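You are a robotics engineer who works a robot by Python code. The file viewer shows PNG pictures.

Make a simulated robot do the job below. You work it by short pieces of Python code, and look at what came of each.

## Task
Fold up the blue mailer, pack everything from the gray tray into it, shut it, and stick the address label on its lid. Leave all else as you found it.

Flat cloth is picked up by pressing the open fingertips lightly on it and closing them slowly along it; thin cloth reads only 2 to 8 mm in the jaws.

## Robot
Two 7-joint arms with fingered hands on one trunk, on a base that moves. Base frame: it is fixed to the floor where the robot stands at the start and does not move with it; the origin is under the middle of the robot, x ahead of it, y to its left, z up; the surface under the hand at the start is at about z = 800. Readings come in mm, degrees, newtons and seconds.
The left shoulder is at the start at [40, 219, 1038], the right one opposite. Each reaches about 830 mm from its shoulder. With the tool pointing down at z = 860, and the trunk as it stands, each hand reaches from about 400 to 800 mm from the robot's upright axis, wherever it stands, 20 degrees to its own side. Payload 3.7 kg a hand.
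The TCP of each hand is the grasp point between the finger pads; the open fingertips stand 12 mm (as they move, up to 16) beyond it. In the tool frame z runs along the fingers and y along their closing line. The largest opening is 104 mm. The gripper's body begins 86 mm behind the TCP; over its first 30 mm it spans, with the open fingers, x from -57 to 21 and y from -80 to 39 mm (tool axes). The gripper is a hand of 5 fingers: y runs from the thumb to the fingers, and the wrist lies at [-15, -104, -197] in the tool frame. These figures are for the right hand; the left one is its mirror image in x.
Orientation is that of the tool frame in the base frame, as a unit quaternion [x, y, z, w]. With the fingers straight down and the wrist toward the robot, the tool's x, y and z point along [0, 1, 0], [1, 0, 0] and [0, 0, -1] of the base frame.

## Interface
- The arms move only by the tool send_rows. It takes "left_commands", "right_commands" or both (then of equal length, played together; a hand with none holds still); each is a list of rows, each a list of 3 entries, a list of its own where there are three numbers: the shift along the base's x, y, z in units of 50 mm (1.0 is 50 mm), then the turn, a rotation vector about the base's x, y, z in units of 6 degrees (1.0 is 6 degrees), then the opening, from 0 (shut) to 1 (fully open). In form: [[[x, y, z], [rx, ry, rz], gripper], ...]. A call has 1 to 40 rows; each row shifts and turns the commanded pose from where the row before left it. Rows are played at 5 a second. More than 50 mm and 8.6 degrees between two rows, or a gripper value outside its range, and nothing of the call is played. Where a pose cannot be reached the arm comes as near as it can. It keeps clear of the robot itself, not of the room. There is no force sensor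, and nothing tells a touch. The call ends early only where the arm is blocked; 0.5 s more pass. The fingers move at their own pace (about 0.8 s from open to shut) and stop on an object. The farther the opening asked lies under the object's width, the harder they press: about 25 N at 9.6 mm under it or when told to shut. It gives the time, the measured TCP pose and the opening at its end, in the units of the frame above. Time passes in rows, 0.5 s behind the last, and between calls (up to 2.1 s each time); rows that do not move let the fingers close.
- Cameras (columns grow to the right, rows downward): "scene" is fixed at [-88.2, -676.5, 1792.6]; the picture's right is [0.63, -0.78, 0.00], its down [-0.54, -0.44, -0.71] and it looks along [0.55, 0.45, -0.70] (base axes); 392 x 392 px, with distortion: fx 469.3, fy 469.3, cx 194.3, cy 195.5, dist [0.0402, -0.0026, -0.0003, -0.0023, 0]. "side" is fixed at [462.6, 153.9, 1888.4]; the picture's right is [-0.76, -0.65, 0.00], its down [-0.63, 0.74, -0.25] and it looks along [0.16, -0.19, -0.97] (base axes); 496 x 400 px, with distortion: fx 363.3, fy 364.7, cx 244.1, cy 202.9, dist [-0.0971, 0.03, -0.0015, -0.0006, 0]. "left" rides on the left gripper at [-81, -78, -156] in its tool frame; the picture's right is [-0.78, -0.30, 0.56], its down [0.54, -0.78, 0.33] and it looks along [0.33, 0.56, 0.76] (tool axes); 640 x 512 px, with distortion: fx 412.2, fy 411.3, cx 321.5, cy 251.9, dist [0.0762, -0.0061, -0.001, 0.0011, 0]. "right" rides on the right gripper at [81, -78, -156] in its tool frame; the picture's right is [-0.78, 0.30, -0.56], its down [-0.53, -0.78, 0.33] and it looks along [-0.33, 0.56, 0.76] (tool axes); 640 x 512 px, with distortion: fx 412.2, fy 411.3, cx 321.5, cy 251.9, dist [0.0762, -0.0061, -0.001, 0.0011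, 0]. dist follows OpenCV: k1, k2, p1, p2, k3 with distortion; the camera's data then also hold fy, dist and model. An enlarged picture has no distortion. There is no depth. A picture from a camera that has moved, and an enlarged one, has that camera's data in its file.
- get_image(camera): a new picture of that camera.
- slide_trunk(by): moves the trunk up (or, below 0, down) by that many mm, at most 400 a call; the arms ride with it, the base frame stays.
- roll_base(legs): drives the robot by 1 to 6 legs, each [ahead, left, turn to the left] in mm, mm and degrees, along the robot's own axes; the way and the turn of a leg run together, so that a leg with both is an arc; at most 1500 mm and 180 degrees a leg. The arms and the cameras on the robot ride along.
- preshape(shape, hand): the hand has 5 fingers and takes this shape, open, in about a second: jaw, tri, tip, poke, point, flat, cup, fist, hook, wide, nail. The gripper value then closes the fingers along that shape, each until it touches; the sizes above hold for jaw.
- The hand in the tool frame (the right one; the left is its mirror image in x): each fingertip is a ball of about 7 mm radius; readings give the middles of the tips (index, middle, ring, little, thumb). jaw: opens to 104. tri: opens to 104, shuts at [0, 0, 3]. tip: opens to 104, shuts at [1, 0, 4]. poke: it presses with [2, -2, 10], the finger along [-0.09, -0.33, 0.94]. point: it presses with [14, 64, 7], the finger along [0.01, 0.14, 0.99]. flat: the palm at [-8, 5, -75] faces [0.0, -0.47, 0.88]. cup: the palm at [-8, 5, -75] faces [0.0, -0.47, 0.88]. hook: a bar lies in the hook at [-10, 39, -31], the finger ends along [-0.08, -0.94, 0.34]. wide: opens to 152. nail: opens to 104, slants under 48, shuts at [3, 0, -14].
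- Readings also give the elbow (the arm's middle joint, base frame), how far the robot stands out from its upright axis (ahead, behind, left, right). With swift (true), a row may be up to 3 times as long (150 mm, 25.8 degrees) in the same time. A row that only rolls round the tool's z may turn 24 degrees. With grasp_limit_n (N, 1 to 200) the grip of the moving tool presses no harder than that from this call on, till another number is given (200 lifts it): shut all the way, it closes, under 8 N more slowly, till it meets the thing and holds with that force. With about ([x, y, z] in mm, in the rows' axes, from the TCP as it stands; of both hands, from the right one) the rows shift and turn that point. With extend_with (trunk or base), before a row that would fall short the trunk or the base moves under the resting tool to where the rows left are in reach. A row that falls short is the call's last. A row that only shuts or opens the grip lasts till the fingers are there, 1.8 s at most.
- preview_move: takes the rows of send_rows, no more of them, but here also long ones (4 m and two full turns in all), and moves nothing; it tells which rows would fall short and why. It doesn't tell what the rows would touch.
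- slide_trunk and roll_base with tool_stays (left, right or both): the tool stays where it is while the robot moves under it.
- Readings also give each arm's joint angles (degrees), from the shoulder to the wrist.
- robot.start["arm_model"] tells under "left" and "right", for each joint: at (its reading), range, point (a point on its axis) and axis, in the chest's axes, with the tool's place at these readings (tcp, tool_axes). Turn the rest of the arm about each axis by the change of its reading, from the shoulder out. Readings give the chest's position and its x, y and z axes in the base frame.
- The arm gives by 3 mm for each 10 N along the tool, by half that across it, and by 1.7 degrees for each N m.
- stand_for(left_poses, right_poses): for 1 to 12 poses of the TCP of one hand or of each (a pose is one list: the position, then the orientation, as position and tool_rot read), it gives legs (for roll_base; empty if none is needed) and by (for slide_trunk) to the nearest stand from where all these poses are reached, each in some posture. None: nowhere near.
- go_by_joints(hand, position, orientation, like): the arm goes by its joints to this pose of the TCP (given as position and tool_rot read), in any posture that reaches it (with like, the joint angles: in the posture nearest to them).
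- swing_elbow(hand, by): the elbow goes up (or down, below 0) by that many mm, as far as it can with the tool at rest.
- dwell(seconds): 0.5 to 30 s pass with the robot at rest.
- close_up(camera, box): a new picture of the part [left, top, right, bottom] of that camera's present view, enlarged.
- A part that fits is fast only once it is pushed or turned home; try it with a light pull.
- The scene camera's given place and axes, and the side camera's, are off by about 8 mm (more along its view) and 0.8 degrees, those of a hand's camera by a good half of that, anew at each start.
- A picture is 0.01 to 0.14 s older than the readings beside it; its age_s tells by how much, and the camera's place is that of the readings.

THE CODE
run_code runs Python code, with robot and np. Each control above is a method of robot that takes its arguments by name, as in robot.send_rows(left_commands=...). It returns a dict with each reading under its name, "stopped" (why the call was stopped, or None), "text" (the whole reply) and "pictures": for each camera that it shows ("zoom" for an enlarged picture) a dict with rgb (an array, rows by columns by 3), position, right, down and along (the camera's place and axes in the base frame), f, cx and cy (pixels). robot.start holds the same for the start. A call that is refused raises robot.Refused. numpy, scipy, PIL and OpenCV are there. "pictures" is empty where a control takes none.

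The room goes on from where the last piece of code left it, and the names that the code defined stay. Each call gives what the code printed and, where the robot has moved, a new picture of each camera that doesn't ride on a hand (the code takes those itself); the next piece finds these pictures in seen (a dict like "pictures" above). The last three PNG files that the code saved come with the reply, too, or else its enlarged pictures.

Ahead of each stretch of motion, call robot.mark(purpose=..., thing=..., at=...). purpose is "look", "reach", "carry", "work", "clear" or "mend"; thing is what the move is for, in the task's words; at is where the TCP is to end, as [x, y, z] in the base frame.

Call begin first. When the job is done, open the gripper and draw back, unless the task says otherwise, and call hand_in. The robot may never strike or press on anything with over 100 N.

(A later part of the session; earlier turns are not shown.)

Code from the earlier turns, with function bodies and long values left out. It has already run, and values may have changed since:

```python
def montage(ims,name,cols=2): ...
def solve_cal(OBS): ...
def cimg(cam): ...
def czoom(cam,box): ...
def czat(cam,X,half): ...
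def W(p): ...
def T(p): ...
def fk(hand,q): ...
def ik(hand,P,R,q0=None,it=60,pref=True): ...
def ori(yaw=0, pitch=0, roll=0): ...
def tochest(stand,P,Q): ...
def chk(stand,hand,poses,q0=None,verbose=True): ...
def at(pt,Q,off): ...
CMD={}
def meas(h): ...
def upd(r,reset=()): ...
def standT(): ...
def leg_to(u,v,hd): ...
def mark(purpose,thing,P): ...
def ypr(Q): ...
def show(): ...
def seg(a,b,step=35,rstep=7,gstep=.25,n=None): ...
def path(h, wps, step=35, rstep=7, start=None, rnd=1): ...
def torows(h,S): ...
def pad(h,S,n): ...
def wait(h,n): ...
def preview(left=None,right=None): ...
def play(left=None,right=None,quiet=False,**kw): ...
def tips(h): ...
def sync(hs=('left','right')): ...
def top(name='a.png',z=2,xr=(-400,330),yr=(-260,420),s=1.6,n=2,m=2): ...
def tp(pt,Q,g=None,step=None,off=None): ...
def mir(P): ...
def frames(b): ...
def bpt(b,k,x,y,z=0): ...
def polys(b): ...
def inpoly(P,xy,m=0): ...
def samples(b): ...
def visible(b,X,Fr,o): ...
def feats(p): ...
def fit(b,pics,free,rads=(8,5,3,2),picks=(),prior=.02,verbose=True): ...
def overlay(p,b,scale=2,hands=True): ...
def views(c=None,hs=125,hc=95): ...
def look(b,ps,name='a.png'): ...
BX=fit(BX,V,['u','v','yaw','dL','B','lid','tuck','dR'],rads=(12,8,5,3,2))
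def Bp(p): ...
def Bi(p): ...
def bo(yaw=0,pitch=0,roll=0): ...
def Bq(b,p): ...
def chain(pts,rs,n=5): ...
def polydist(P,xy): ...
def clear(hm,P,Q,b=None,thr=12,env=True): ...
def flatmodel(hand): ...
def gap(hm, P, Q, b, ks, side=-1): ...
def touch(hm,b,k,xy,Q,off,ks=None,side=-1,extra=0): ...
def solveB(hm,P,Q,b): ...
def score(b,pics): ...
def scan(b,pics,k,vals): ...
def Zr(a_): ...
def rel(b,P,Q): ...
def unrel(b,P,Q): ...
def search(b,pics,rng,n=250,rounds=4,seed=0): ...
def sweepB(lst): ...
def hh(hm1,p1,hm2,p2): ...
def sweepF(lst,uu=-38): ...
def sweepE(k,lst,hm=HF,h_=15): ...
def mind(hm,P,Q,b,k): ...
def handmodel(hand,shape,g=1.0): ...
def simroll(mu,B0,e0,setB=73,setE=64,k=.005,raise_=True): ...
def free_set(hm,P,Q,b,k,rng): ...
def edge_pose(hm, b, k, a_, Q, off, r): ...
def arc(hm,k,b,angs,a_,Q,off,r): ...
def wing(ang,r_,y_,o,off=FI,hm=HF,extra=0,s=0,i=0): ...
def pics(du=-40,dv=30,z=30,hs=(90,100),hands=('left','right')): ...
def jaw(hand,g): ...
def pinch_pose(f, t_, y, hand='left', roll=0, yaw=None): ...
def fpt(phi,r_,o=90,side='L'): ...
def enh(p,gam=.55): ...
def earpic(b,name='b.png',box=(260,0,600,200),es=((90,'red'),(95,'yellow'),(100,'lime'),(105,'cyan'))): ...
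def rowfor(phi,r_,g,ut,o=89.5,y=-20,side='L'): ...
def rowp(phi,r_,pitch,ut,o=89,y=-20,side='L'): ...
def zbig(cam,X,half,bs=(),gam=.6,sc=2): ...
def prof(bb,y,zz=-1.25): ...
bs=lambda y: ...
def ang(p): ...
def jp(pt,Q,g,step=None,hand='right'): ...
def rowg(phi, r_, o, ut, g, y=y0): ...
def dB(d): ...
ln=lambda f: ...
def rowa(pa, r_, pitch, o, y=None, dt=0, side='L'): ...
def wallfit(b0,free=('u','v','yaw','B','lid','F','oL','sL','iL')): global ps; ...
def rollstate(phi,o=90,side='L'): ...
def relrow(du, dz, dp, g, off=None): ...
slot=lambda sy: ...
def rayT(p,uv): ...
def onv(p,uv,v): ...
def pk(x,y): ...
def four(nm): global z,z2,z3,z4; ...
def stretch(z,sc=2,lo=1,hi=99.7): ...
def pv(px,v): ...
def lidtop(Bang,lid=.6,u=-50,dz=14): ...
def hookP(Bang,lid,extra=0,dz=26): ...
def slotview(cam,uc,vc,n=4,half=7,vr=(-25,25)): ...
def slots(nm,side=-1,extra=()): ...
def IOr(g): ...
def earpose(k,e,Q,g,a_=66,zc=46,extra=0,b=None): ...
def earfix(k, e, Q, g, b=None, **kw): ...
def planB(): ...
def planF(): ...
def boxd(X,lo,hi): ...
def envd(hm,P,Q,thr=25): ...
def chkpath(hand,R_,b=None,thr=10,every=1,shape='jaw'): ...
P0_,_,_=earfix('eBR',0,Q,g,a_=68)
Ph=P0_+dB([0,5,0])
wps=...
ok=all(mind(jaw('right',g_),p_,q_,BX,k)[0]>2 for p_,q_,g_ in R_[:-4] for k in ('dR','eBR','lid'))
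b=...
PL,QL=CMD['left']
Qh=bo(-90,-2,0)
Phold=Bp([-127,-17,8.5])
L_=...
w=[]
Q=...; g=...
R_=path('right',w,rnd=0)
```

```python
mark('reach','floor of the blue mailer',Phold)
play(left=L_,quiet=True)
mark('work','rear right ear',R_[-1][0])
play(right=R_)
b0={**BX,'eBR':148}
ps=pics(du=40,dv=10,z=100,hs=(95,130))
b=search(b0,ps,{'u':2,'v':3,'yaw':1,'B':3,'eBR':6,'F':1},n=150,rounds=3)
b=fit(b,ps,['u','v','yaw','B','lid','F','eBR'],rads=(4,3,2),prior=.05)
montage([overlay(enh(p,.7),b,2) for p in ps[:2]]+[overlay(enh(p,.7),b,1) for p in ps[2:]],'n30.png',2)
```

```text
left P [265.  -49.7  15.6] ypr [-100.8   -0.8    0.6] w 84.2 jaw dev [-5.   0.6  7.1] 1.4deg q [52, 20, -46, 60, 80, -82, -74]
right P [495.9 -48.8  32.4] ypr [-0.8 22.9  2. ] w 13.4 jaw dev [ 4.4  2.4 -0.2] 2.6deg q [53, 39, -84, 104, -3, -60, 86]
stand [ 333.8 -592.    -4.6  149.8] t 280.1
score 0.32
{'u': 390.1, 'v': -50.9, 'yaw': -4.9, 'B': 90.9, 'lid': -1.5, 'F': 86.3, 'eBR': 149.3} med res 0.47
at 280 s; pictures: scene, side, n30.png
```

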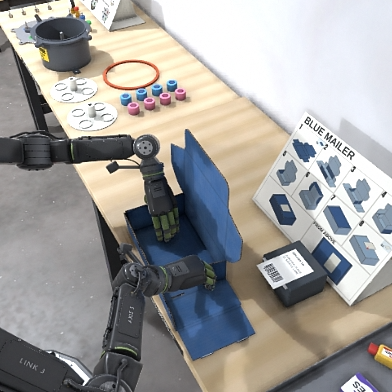

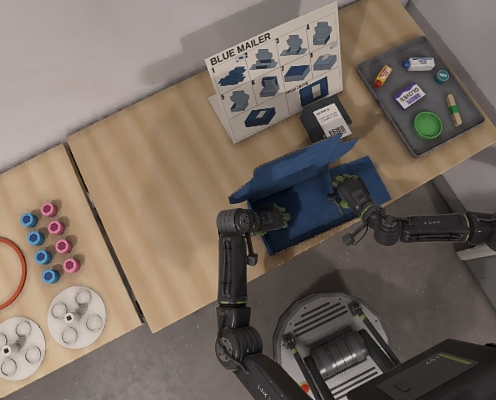

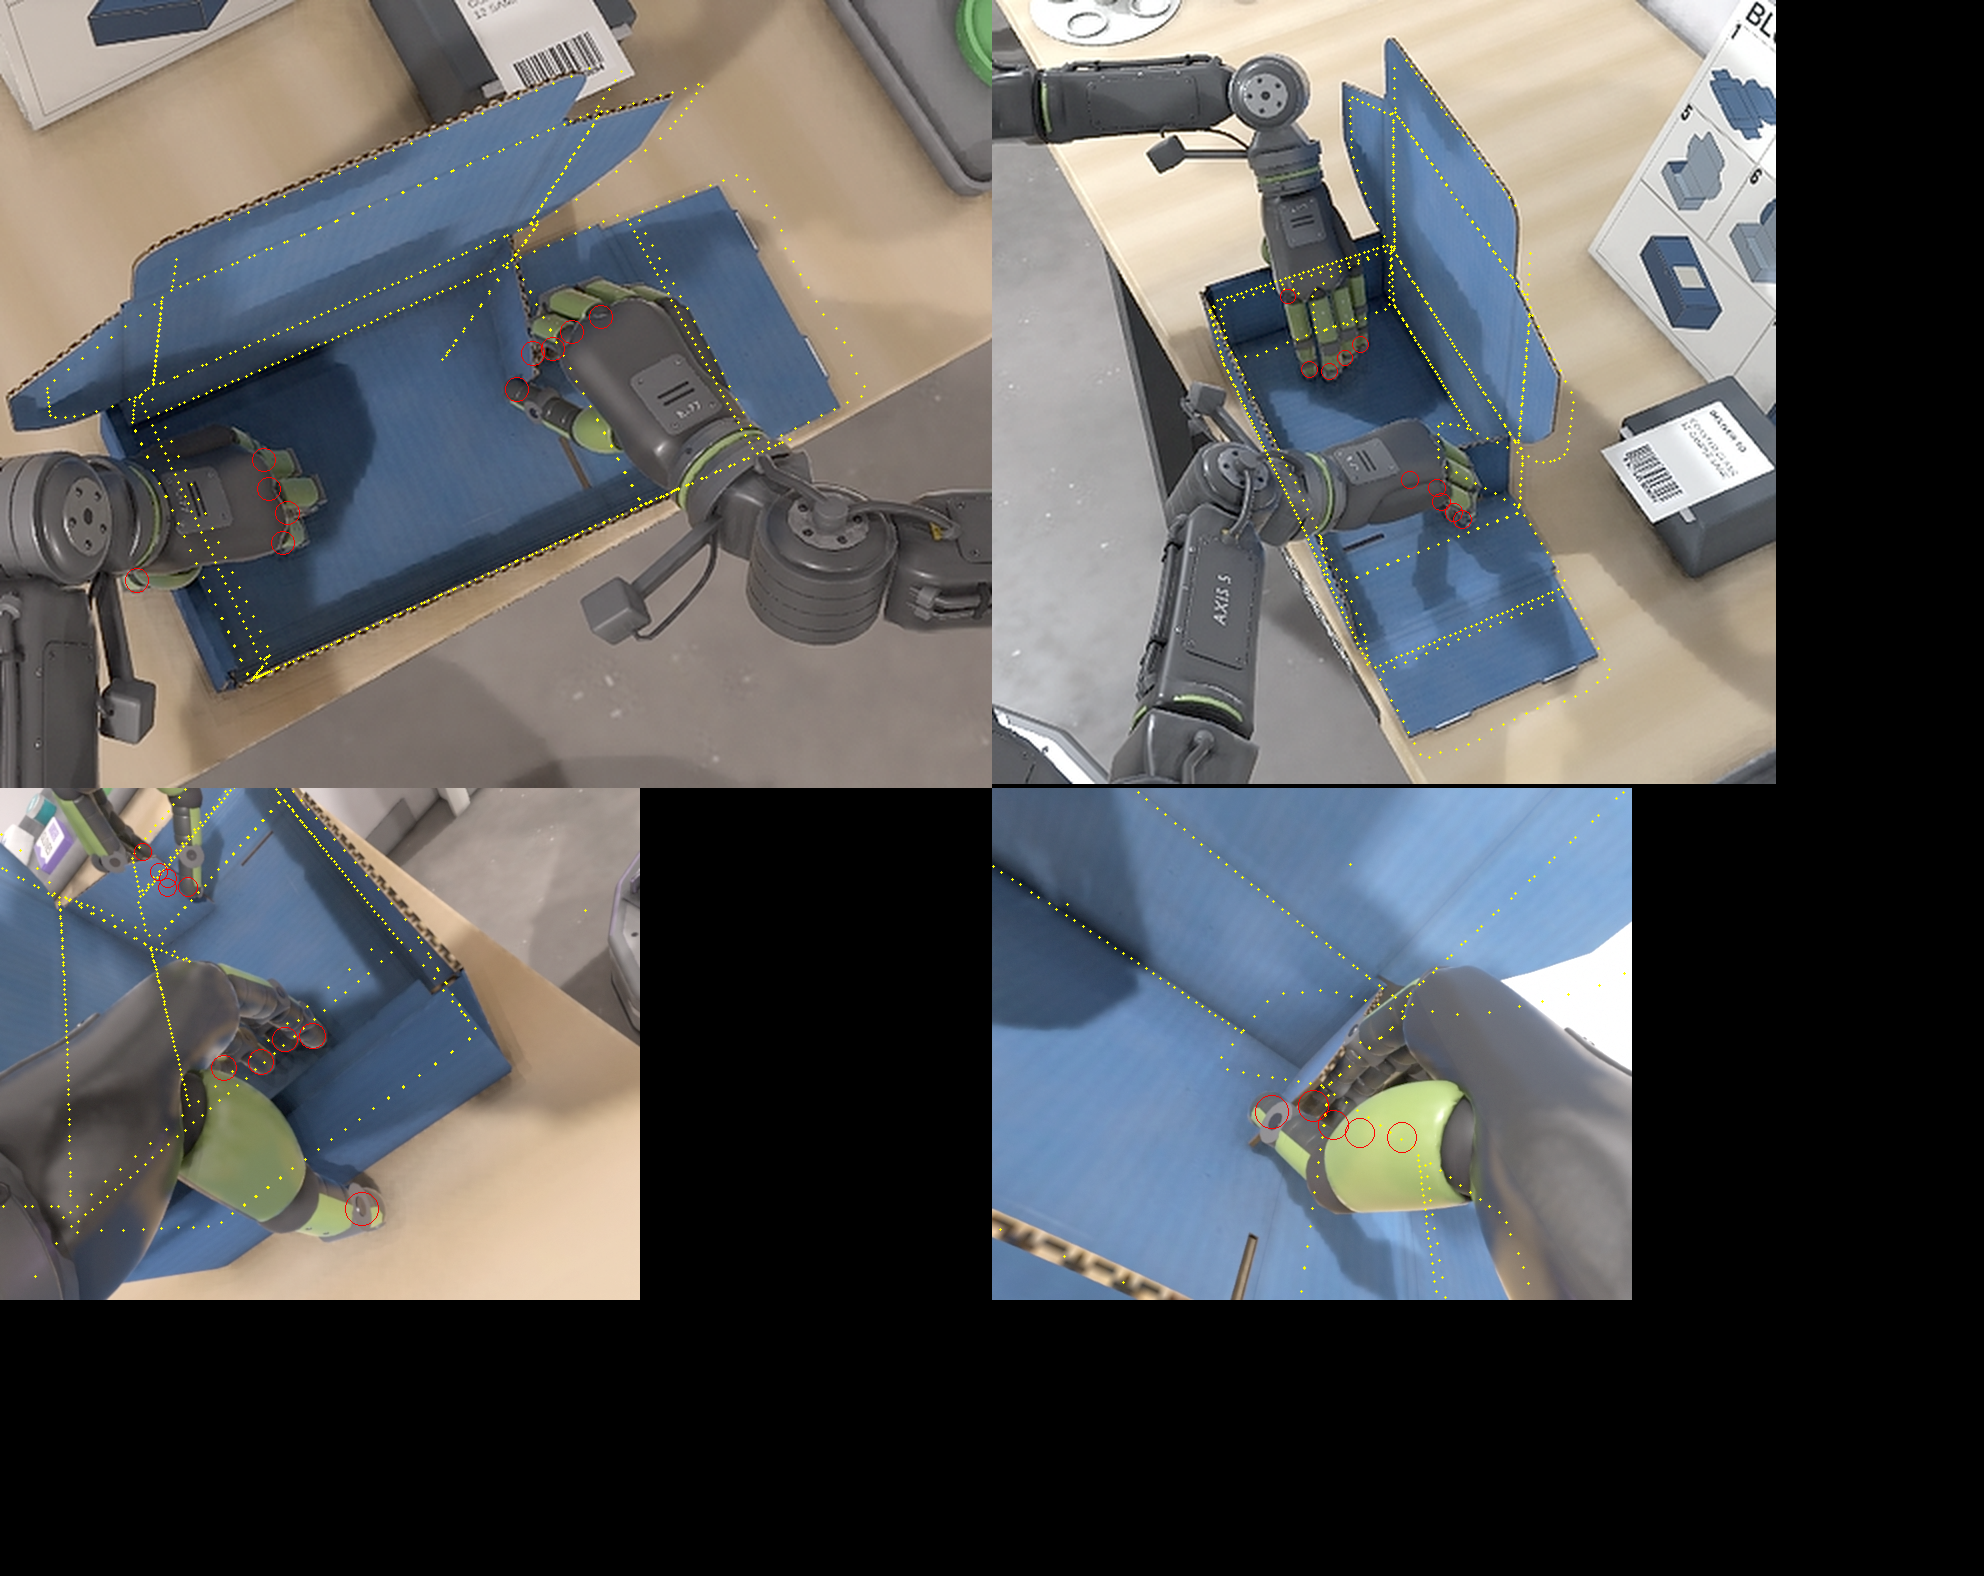

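```python
b0={**BX,'eBR':92,'u':372,'v':-50,'yaw':-5}
b=search(b0,ps,{'u':6,'v':5,'yaw':2,'B':3,'eBR':12,'F':2},n=300,rounds=4)
b=fit(b,ps,['u','v','yaw','B','lid','F','eBR','oL'],rads=(4,3,2),prior=.05)
BX.update({k:b[k] for k in ('u','v','yaw','eBR','B','lid','F')})
print([Bi(t).round(1) for t in tips('right')],[Bi(t).round(1) for t in tips('left')])
im,z=zbig('right',tips('right')[0],110,sc=1); im2,z2=zbig('side',tips('right')[0],22,sc=1);  im3,z3=zbig('scene',Bp([-122,-45,5]),25,sc=1)
montage([overlay(enh(p,.7),b,2) for p in ps[:2]]+[im,im2],'n31.png',2)
slots('n32.png')
```

```text
score 0.42
{'u': 368.6, 'v': -48.8, 'yaw': -5.1, 'B': 90.6, 'lid': -1.1, 'F': 86.4, 'eBR': 103.7, 'oL': 90.6} med res 0.44
[array([124.5,  21.4,  35.9]), array([137.6,  19.5,  34.6]), array([152.3,  23.7,  36.3]), array([168.2,  23.5,  47.9]), array([106.4,   5.3,  34. ])] [array([-58.6, -20.1,   9.9]), array([-48.2,  -4.3,  10.7]), array([-53.3,  12.9,  15.2]), array([-50.9,  27.8,  29.4]), array([-148.9,   -6.1,   13.2])]
at 280 s; pictures: n31.png, n32.png
```

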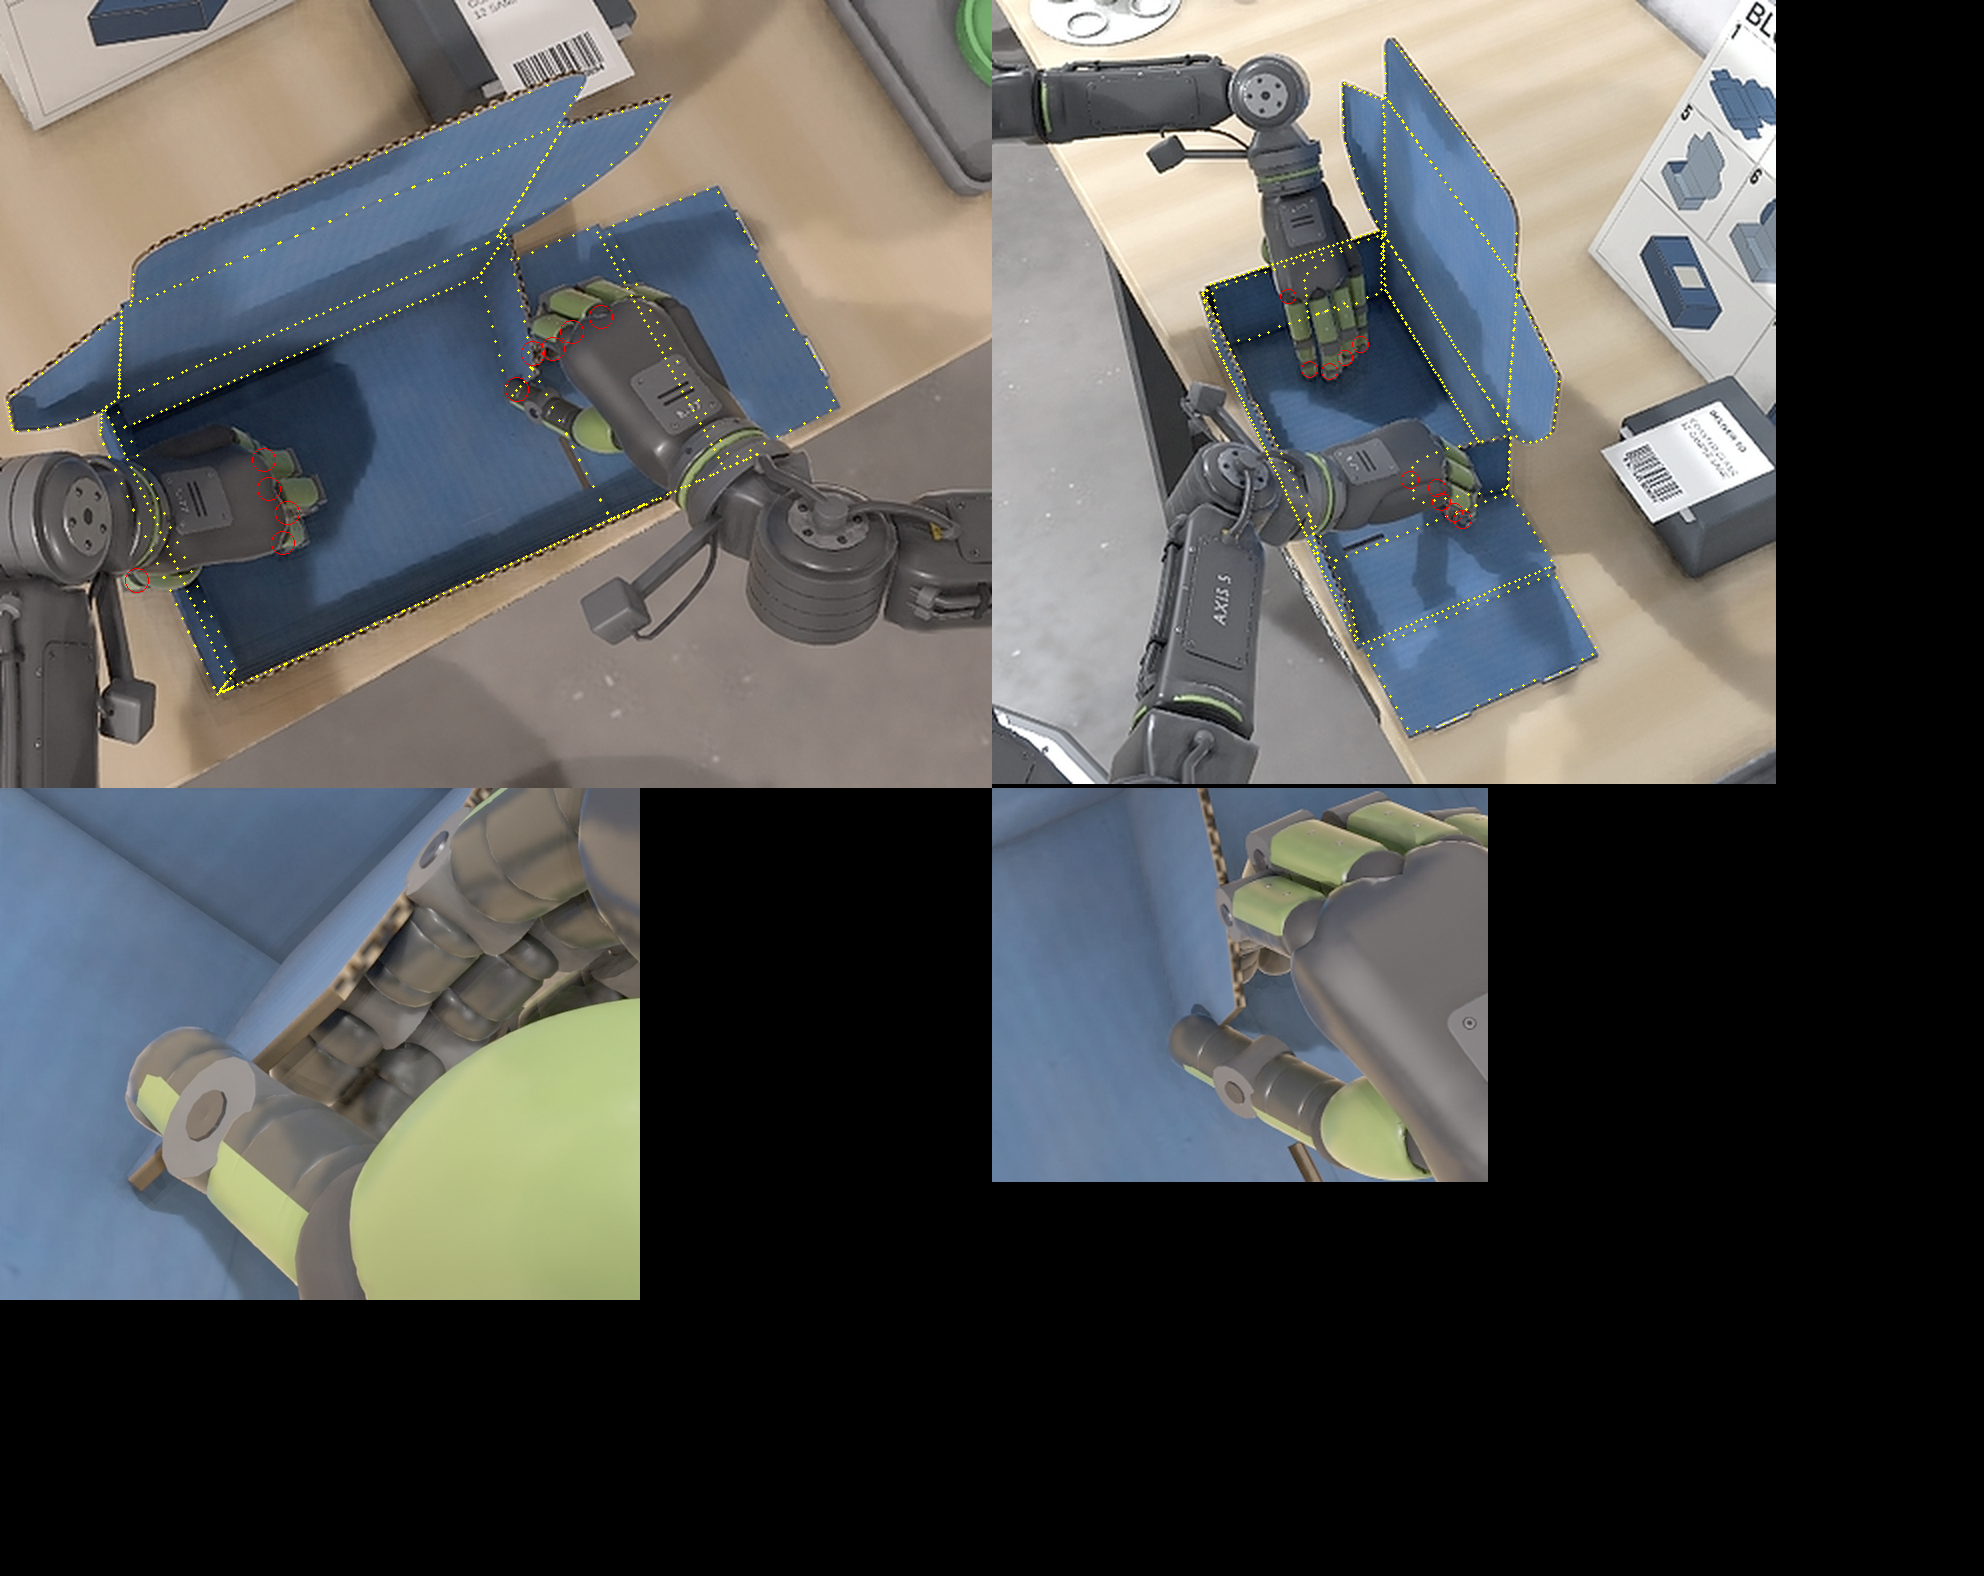

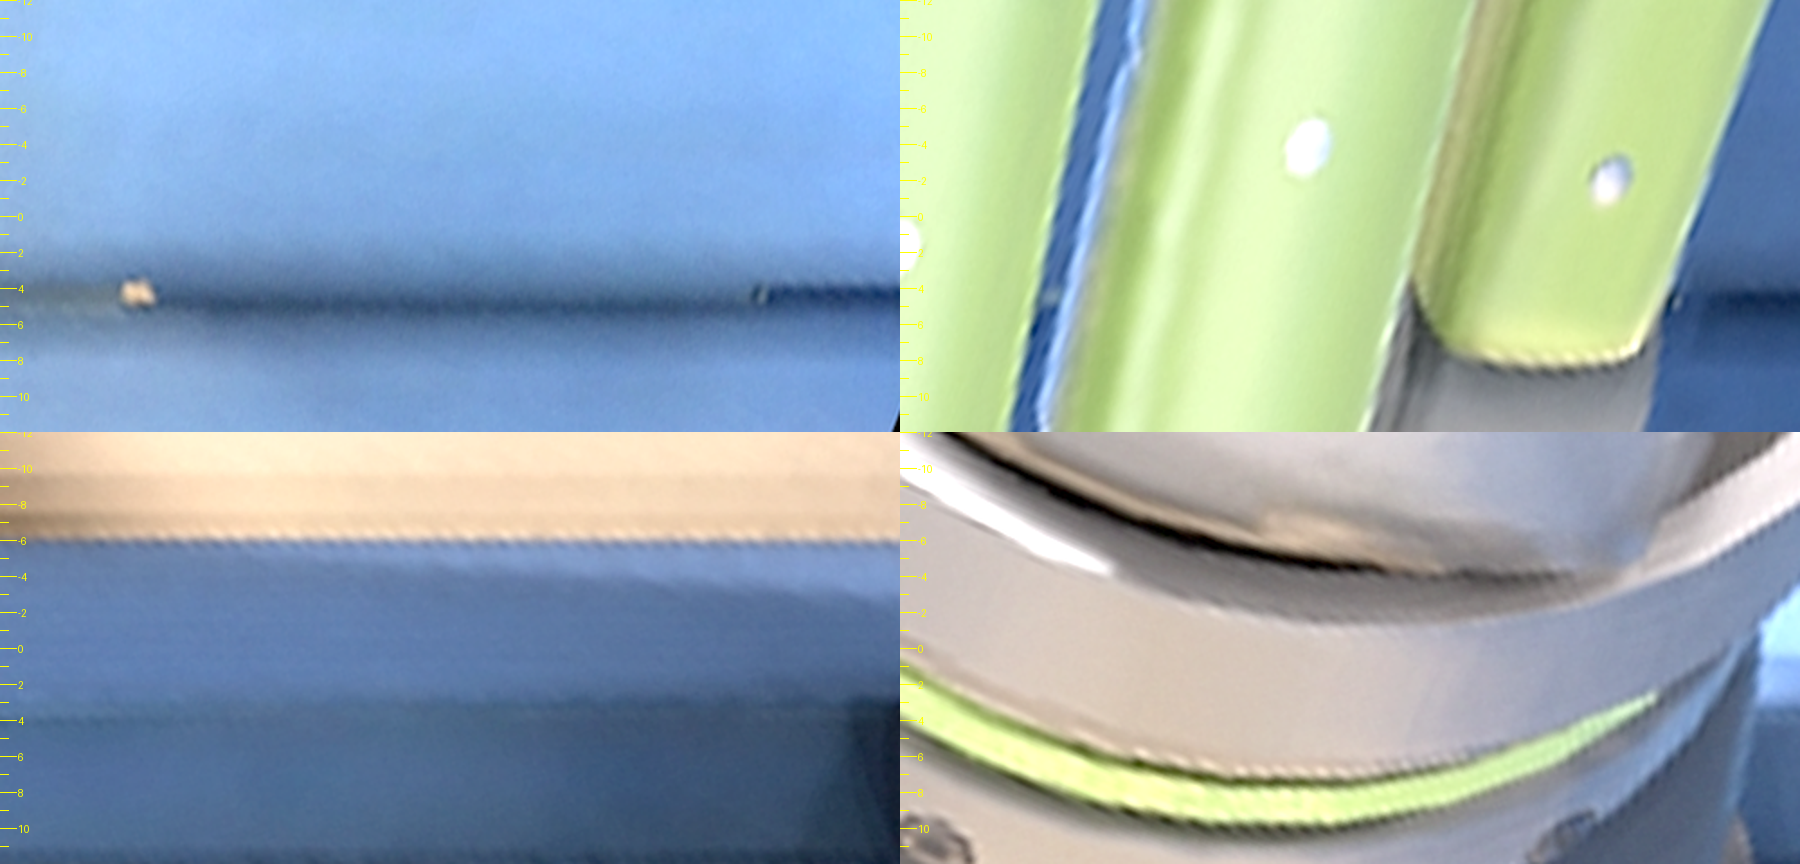

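```python
P,Q,b_=earfix('eBR',106,bo(12,19,0),.5,a_=64,zc=42)
print(Bi(P),clear(jaw('right',.5),P,Q,b_,thr=16))
R_=path('right',[(P,Q,.5,7)]); chkpath('right',R_)
PL,QL=CMD['left']
L_=[(PL+[-1.5,0,0],QL,.8),(PL+[-3,0,0],QL,.8),(PL+[-4.5,0,0],QL,.8)]
mark('mend','rear right ear',P)
play(left=L_,right=R_)
ps=pics(du=40,dv=10,z=100,hs=(95,130))
b=search(BX,ps,{'u':4,'v':3,'yaw':1.5,'B':2,'eBR':6,'F':1},n=150,rounds=3)
b=fit(b,ps,['u','v','yaw','B','lid','F','eBR'],rads=(4,3,2),prior=.05)
montage([overlay(enh(p,.7),b,2) for p in ps[:2]]+[overlay(enh(p,.7),b,1) for p in ps[2:]],'n33.png',2)
```

```text
[133.38317171  -9.16508633  35.66535715] ['thumb/floor+ 12', 'index/eBR- -0', 'middle/eBR- 12', 'thumb/oR+ 11', 'thumb/table 13']
[126.   3.  34.] [ 3. 22. -0.] 0.23 ['index/eBR- -8', 'middle/eBR- 5'] []
[130.  -3.  35.] [ 5. 20. -0.] 0.37 ['index/eBR- -6', 'middle/eBR- 8'] []
[133.  -9.  36.] [ 7. 19.  0.] 0.5 ['index/eBR- -3'] []
left P [265.9 -48.9  14.1] ypr [-101.    -0.7    0.3] w 80.2 jaw dev [0.4 1.4 5.6] 1.4deg q [52, 20, -46, 60, 80, -82, -74]
right P [500.2 -68.8  35.7] ypr [ 7.3 19.3  0.1] w 52.2 jaw dev [-0.5  0.9  0. ] 0.4deg q [56, 44, -86, 107, 5, -53, 78]
stand [ 333.9 -591.9   -4.6  149.8] t 282.0
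score 0.42
{'u': 372.9, 'v': -47.5, 'yaw': -4.4, 'B': 90.9, 'lid': -1.3, 'F': 86.5, 'eBR': 110.8} med res 0.41
at 282 s; pictures: scene, side, n33.png
```

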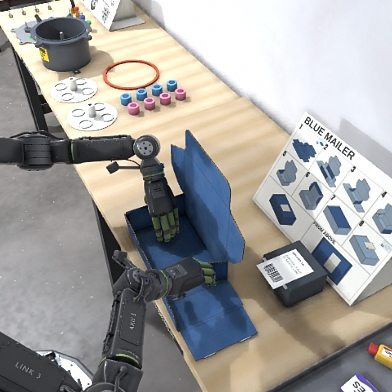

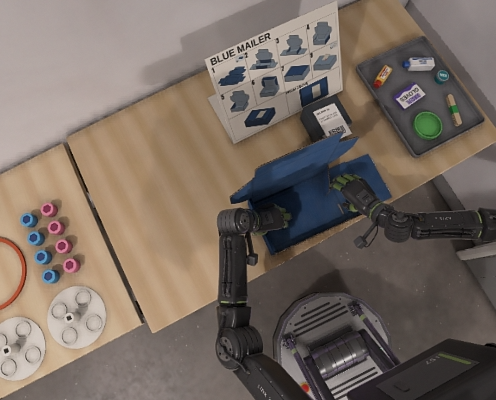

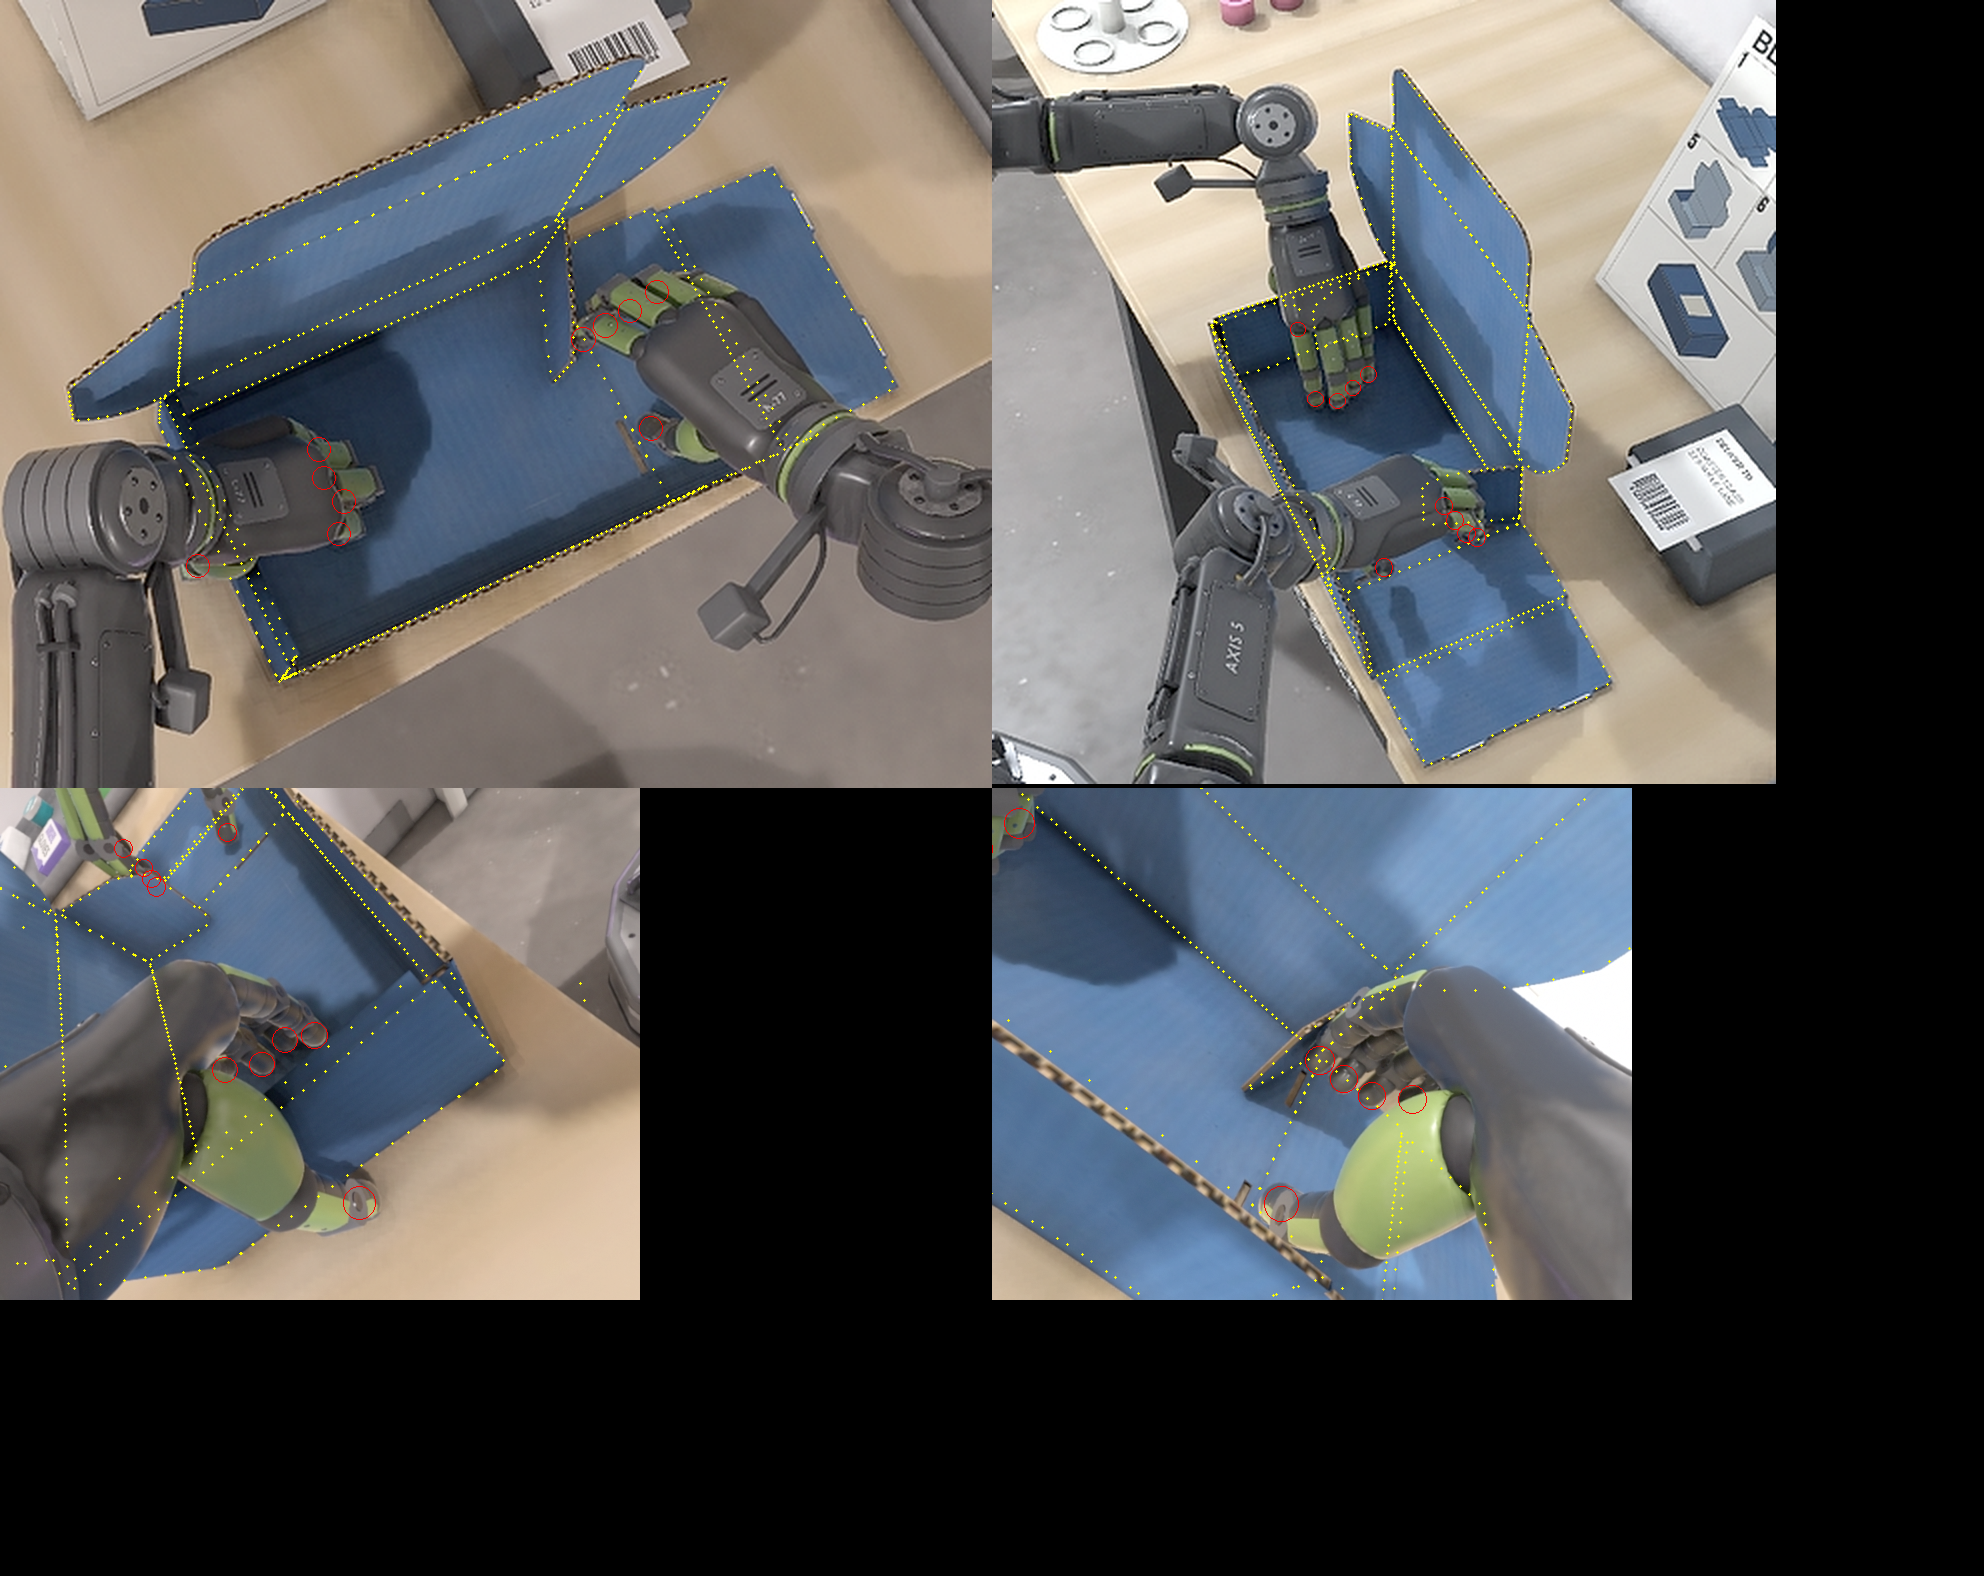

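```python
BX.update({k:b[k] for k in ('u','v','yaw','eBR')}); BX.update(B=90,lid=-.5)
w=[]
for e,yw,pt,g,a_,zc in ((124,12,19,.5,64,42),(138,10,19,.5,64,42),(148,8,19,.5,64,42)):
    P,Q,b_=earfix('eBR',e,bo(yw,pt,0),g,a_=a_,zc=zc); w.append((P,Q,g,20)); print(e,Bi(P).round(0),clear(jaw('right',g),P,Q,b_,thr=14))
R_=path('right',w,rnd=0)
mark('work','rear right ear',R_[-1][0])
play(right=R_)
ps=pics(du=40,dv=10,z=100,hs=(95,130))
b=search({**BX,'eBR':148},ps,{'u':3,'v':3,'yaw':1.5,'B':3,'eBR':8,'F':1},n=150,rounds=3)
b=fit(b,ps,['u','v','yaw','B','lid','F','eBR'],rads=(4,3,2),prior=.05)
montage([overlay(enh(p,.7),b,2) for p in ps[:2]]+[overlay(enh(p,.7),b,1) for p in ps[2:]],'n34.png',2)
```

```text
124 [113.  -2.  36.] ['thumb/floor+ 11', 'index/eBR- 0', 'middle/eBR- 7', 'thumb/table 14']
138 [99.  6. 36.] ['thumb/floor+ 11', 'index/eBR- -0', 'middle/eBR- 4', 'thumb/table 14']
148 [90. 14. 36.] ['thumb/floor+ 11', 'index/eBR- 0', 'middle/eBR- 1', 'ring/eBR- 14', 'thumb/table 14']
left P [266.  -49.   13.8] ypr [-101.    -0.8    0.4] w 79.2 jaw dev [0.5 1.3 5.3] 1.2deg q [52, 20, -46, 60, 80, -82, -74]
right P [464.  -40.9  35.8] ypr [ 3.8 19.1  0.3] w 52.1 jaw dev [ 0.7 -0.2 -0.5] 0.4deg q [58, 35, -86, 100, 5, -59, 80]
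stand [ 334.  -592.    -4.6  149.6] t 283.1
score 0.43
{'u': 373.1, 'v': -47.3, 'yaw': -4.5, 'B': 90.8, 'lid': -1.2, 'F': 86.4, 'eBR': 153.2} med res 0.42
at 283 s; pictures: scene, side, n34.png
```

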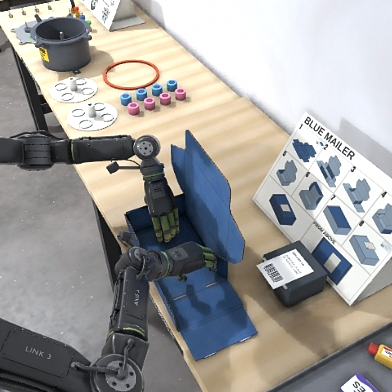

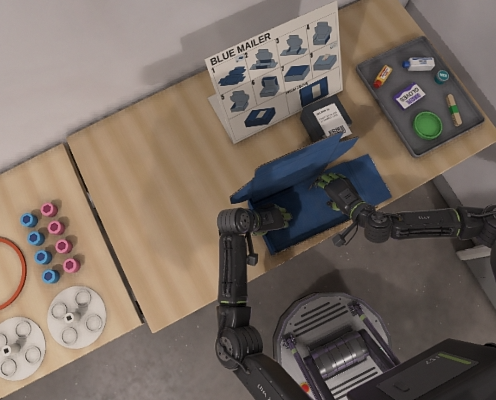

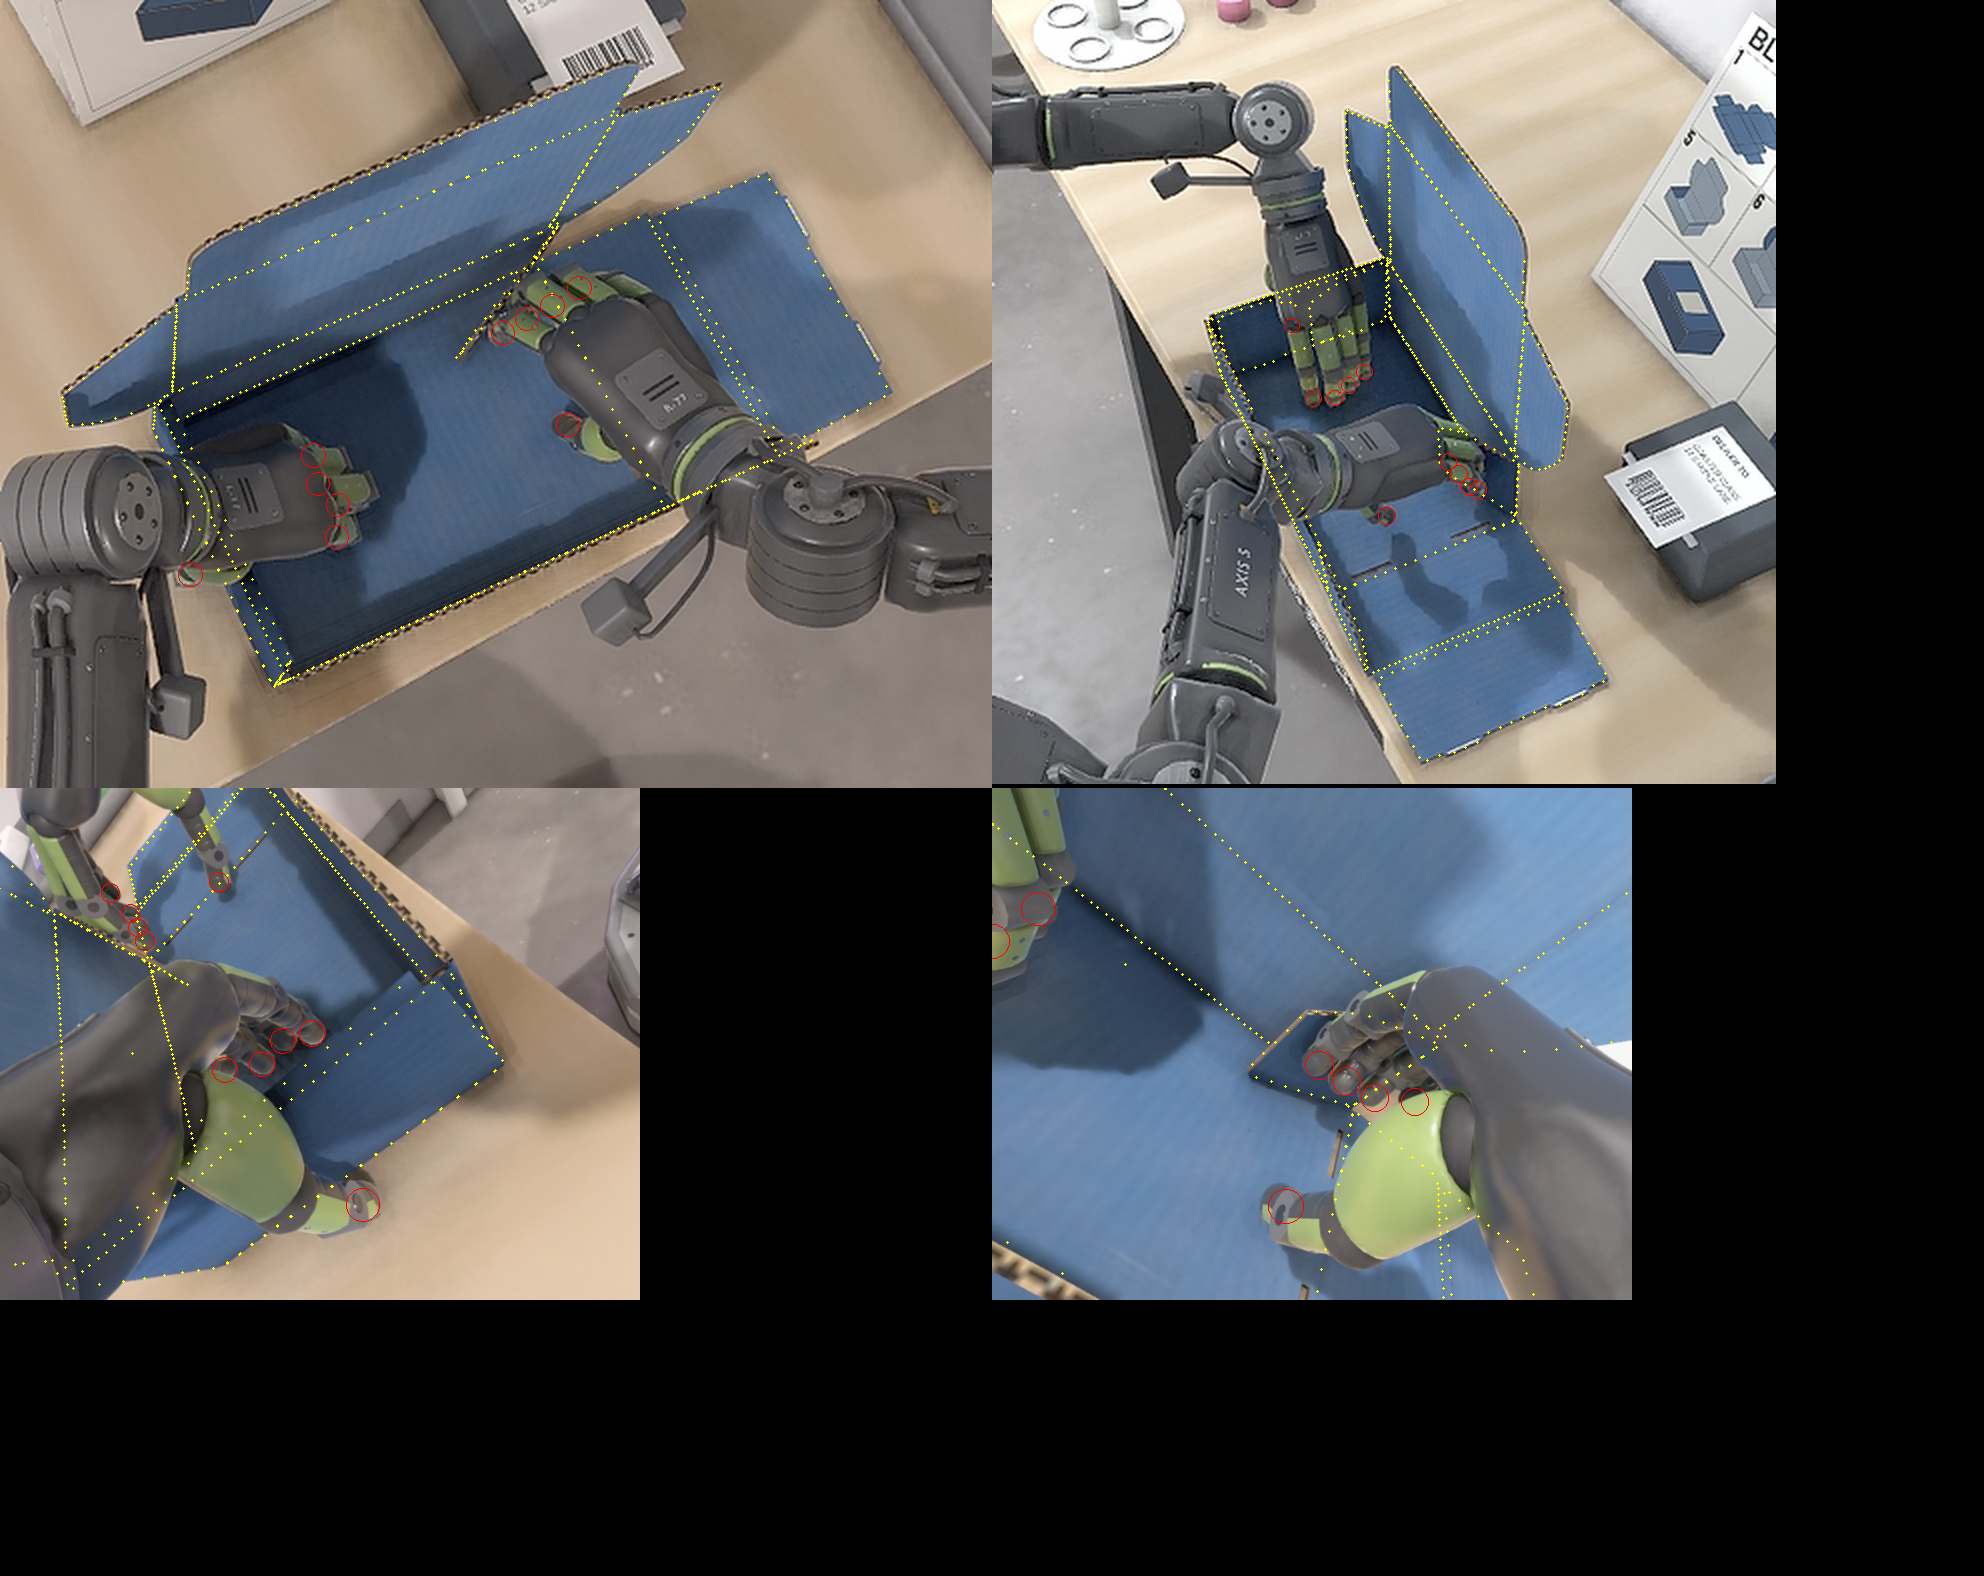

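```python
BX.update({k:b[k] for k in ('u','v','yaw')}); BX.update(eBR=88)
w=[]
for e,yw,pt,g,a_,zc in ((122,12,19,.5,64,44),(98,12,17,.5,64,48),(80,12,14,.5,64,56)):
    P,Q,b_=earfix('eBR',e,bo(yw,pt,0),g,a_=a_,zc=zc); w.append((P,Q,g,32))
wF=[]
for e,yw,pt,g in ((0,8,16,.45),(25,6,16,.5),(50,3,16,.65),(75,0,16,.78),(100,-5,16,.8),(125,-10,16,.72),(140,-14,16,.55),(149,-16,16,.42)):
    P,Q,b_=earfix('eFR',e,bo(yw,pt,0),g,a_=64,zc=44); wF.append((P,Q,g,34 if e<140 else 20)); print(e,Bi(P).round(0),clear(jaw('right',g),P,Q,b_,thr=14), hh(jaw('right',g),(P,Q),jaw('left',.8),CMD['left']))
P0_,Q0_=wF[0][:2]
w+=[(w[-1][0]+dB([25,-15,48]),bo(10,12,0),.45,40),(P0_+dB([2,-12,58]),Q0_,.45,48),(P0_+dB([0,-9,5]),Q0_,.45,30)]
R1=path('right',w); chkpath('right',R1,thr=12)
R2=path('right',wF,start=R1[-1],rnd=0)
preview(right=R1+R2)
```

```text
0 [ 203. -134.   40.] ['index/eFR- 7', 'middle/eFR- -0', 'ring/eFR- 10'] index-middle 240
25 [ 200. -102.   41.] ['index/eFR- -0', 'middle/eFR- 2'] index-middle 228
50 [185. -85.  40.] ['index/eFR- -0', 'middle/eFR- 10'] index-middle 209
75 [161. -77.  40.] ['index/eFR- 0'] index-middle 186
100 [134. -72.  40.] ['index/eFR- 0'] index-middle 161
125 [104. -72.  41.] ['thumb/F- 14', 'index/eFR- -0'] index-middle 135
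140 [ 85. -74.  42.] ['thumb/F- 10', 'index/eFR- -0', 'middle/eFR- 11'] index-middle 120
149 [ 77. -77.  44.] ['little/F+ 13', 'thumb/F- 6', 'index/eFR- 0', 'middle/eFR- 5', 'ring/eFR- 10', 'little/eFR- 9'] index-middle 114
[116.  -1.  39.] [ 8. 19.  0.] 0.5 ['middle/eBR+ 3', 'ring/eBR- -3'] []
[141.  -7.  45.] [ 8. 17.  0.] 0.5 ['index/eBR+ -5', 'middle/eBR- 3'] []
[161.  -9.  57.] [ 8. 14.  0.] 0.5 ['index/eBR- 8'] []
[175. -14.  77.] [ 6. 13.  0.] 0.47 [] []
[186. -30.  95.] [ 6. 12. -0.] 0.45 [] []
[194. -63. 100.] [ 5. 13. -0.] 0.45 ['thumb/eFR- 12'] []
[ 199. -105.   99.] [ 4. 15. -0.] 0.45 [] []
[ 203. -136.   91.] [ 4. 16.  0.] 0.45 [] []
[ 204. -145.   71.] [ 4. 16.  0.] 0.45 [] []
[ 203. -143.   45.] [ 4. 16.  0.] 0.45 ['middle/eFR- 10'] []
preview 18 every row is in reach
right fingertips at the last pose, as now bent (base frame): [[416.0, -190.0, 848.0], [404.0, -202.0, 849.0], [392.0, -214.0, 852.0], [381.0, -225.0, 866.0], [363.0, -151.0, 831.0]]
at 283 s; pictures: scene, side
```

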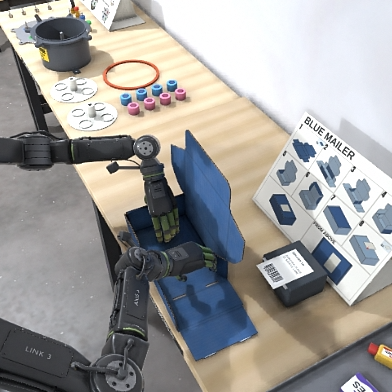

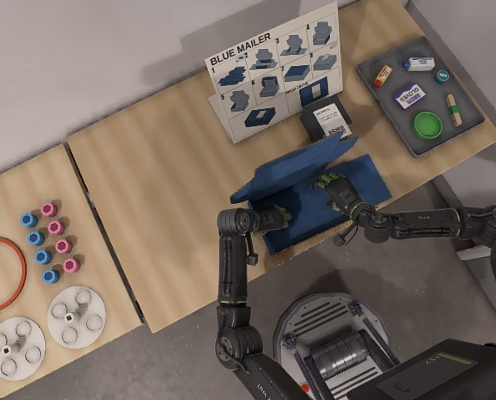

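```python
P,Q,b_=earfix('eFR',146,bo(-16,16,0),.44,a_=64,zc=44); wF[-1]=(P,Q,.44,20)
R2=path('right',wF,start=R1[-1],rnd=0)
mark('work','rear right ear',CMD['right'][0]); upd(robot.dwell(seconds=1.5))
mark('work','front right ear',R2[-1][0])
play(right=R1+R2)
ps=pics(du=40,dv=10,z=100,hs=(95,130))
b=search({**BX,'eBR':88,'eFR':148},ps,{'u':3,'v':3,'yaw':1.5,'B':2,'eBR':10,'eFR':8,'F':3},n=250,rounds=4)
b=fit(b,ps,['u','v','yaw','B','lid','F','eBR','eFR'],rads=(4,3,2),prior=.05)
montage([overlay(enh(p,.7),b,2) for p in ps[:2]]+[overlay(enh(p,.7),b,1) for p in ps[2:]],'n35.png',2)
```

```text
left P [266.6 -48.2  13.6] ypr [-100.9   -0.6    0.5] w 83.4 jaw dev [1.1 2.1 5.1] 1.5deg q [52, 20, -46, 60, 80, -82, -74]
right P [ 446.1 -128.8   43.1] ypr [-20.4  15.8  -0.2] w 43.6 jaw dev [ 0.3 -0.1 -0.4] 0.3deg q [53, 26, -86, 112, 2, -99, 96]
stand [ 333.9 -591.9   -4.6  148.5] t 288.7
score 0.44
{'u': 374.1, 'v': -40.8, 'yaw': -1.3, 'B': 90.3, 'lid': -0.5, 'F': 86.5, 'eBR': 82.9, 'eFR': 138.1} med res 0.47
at 289 s; pictures: scene, side, n35.png
```

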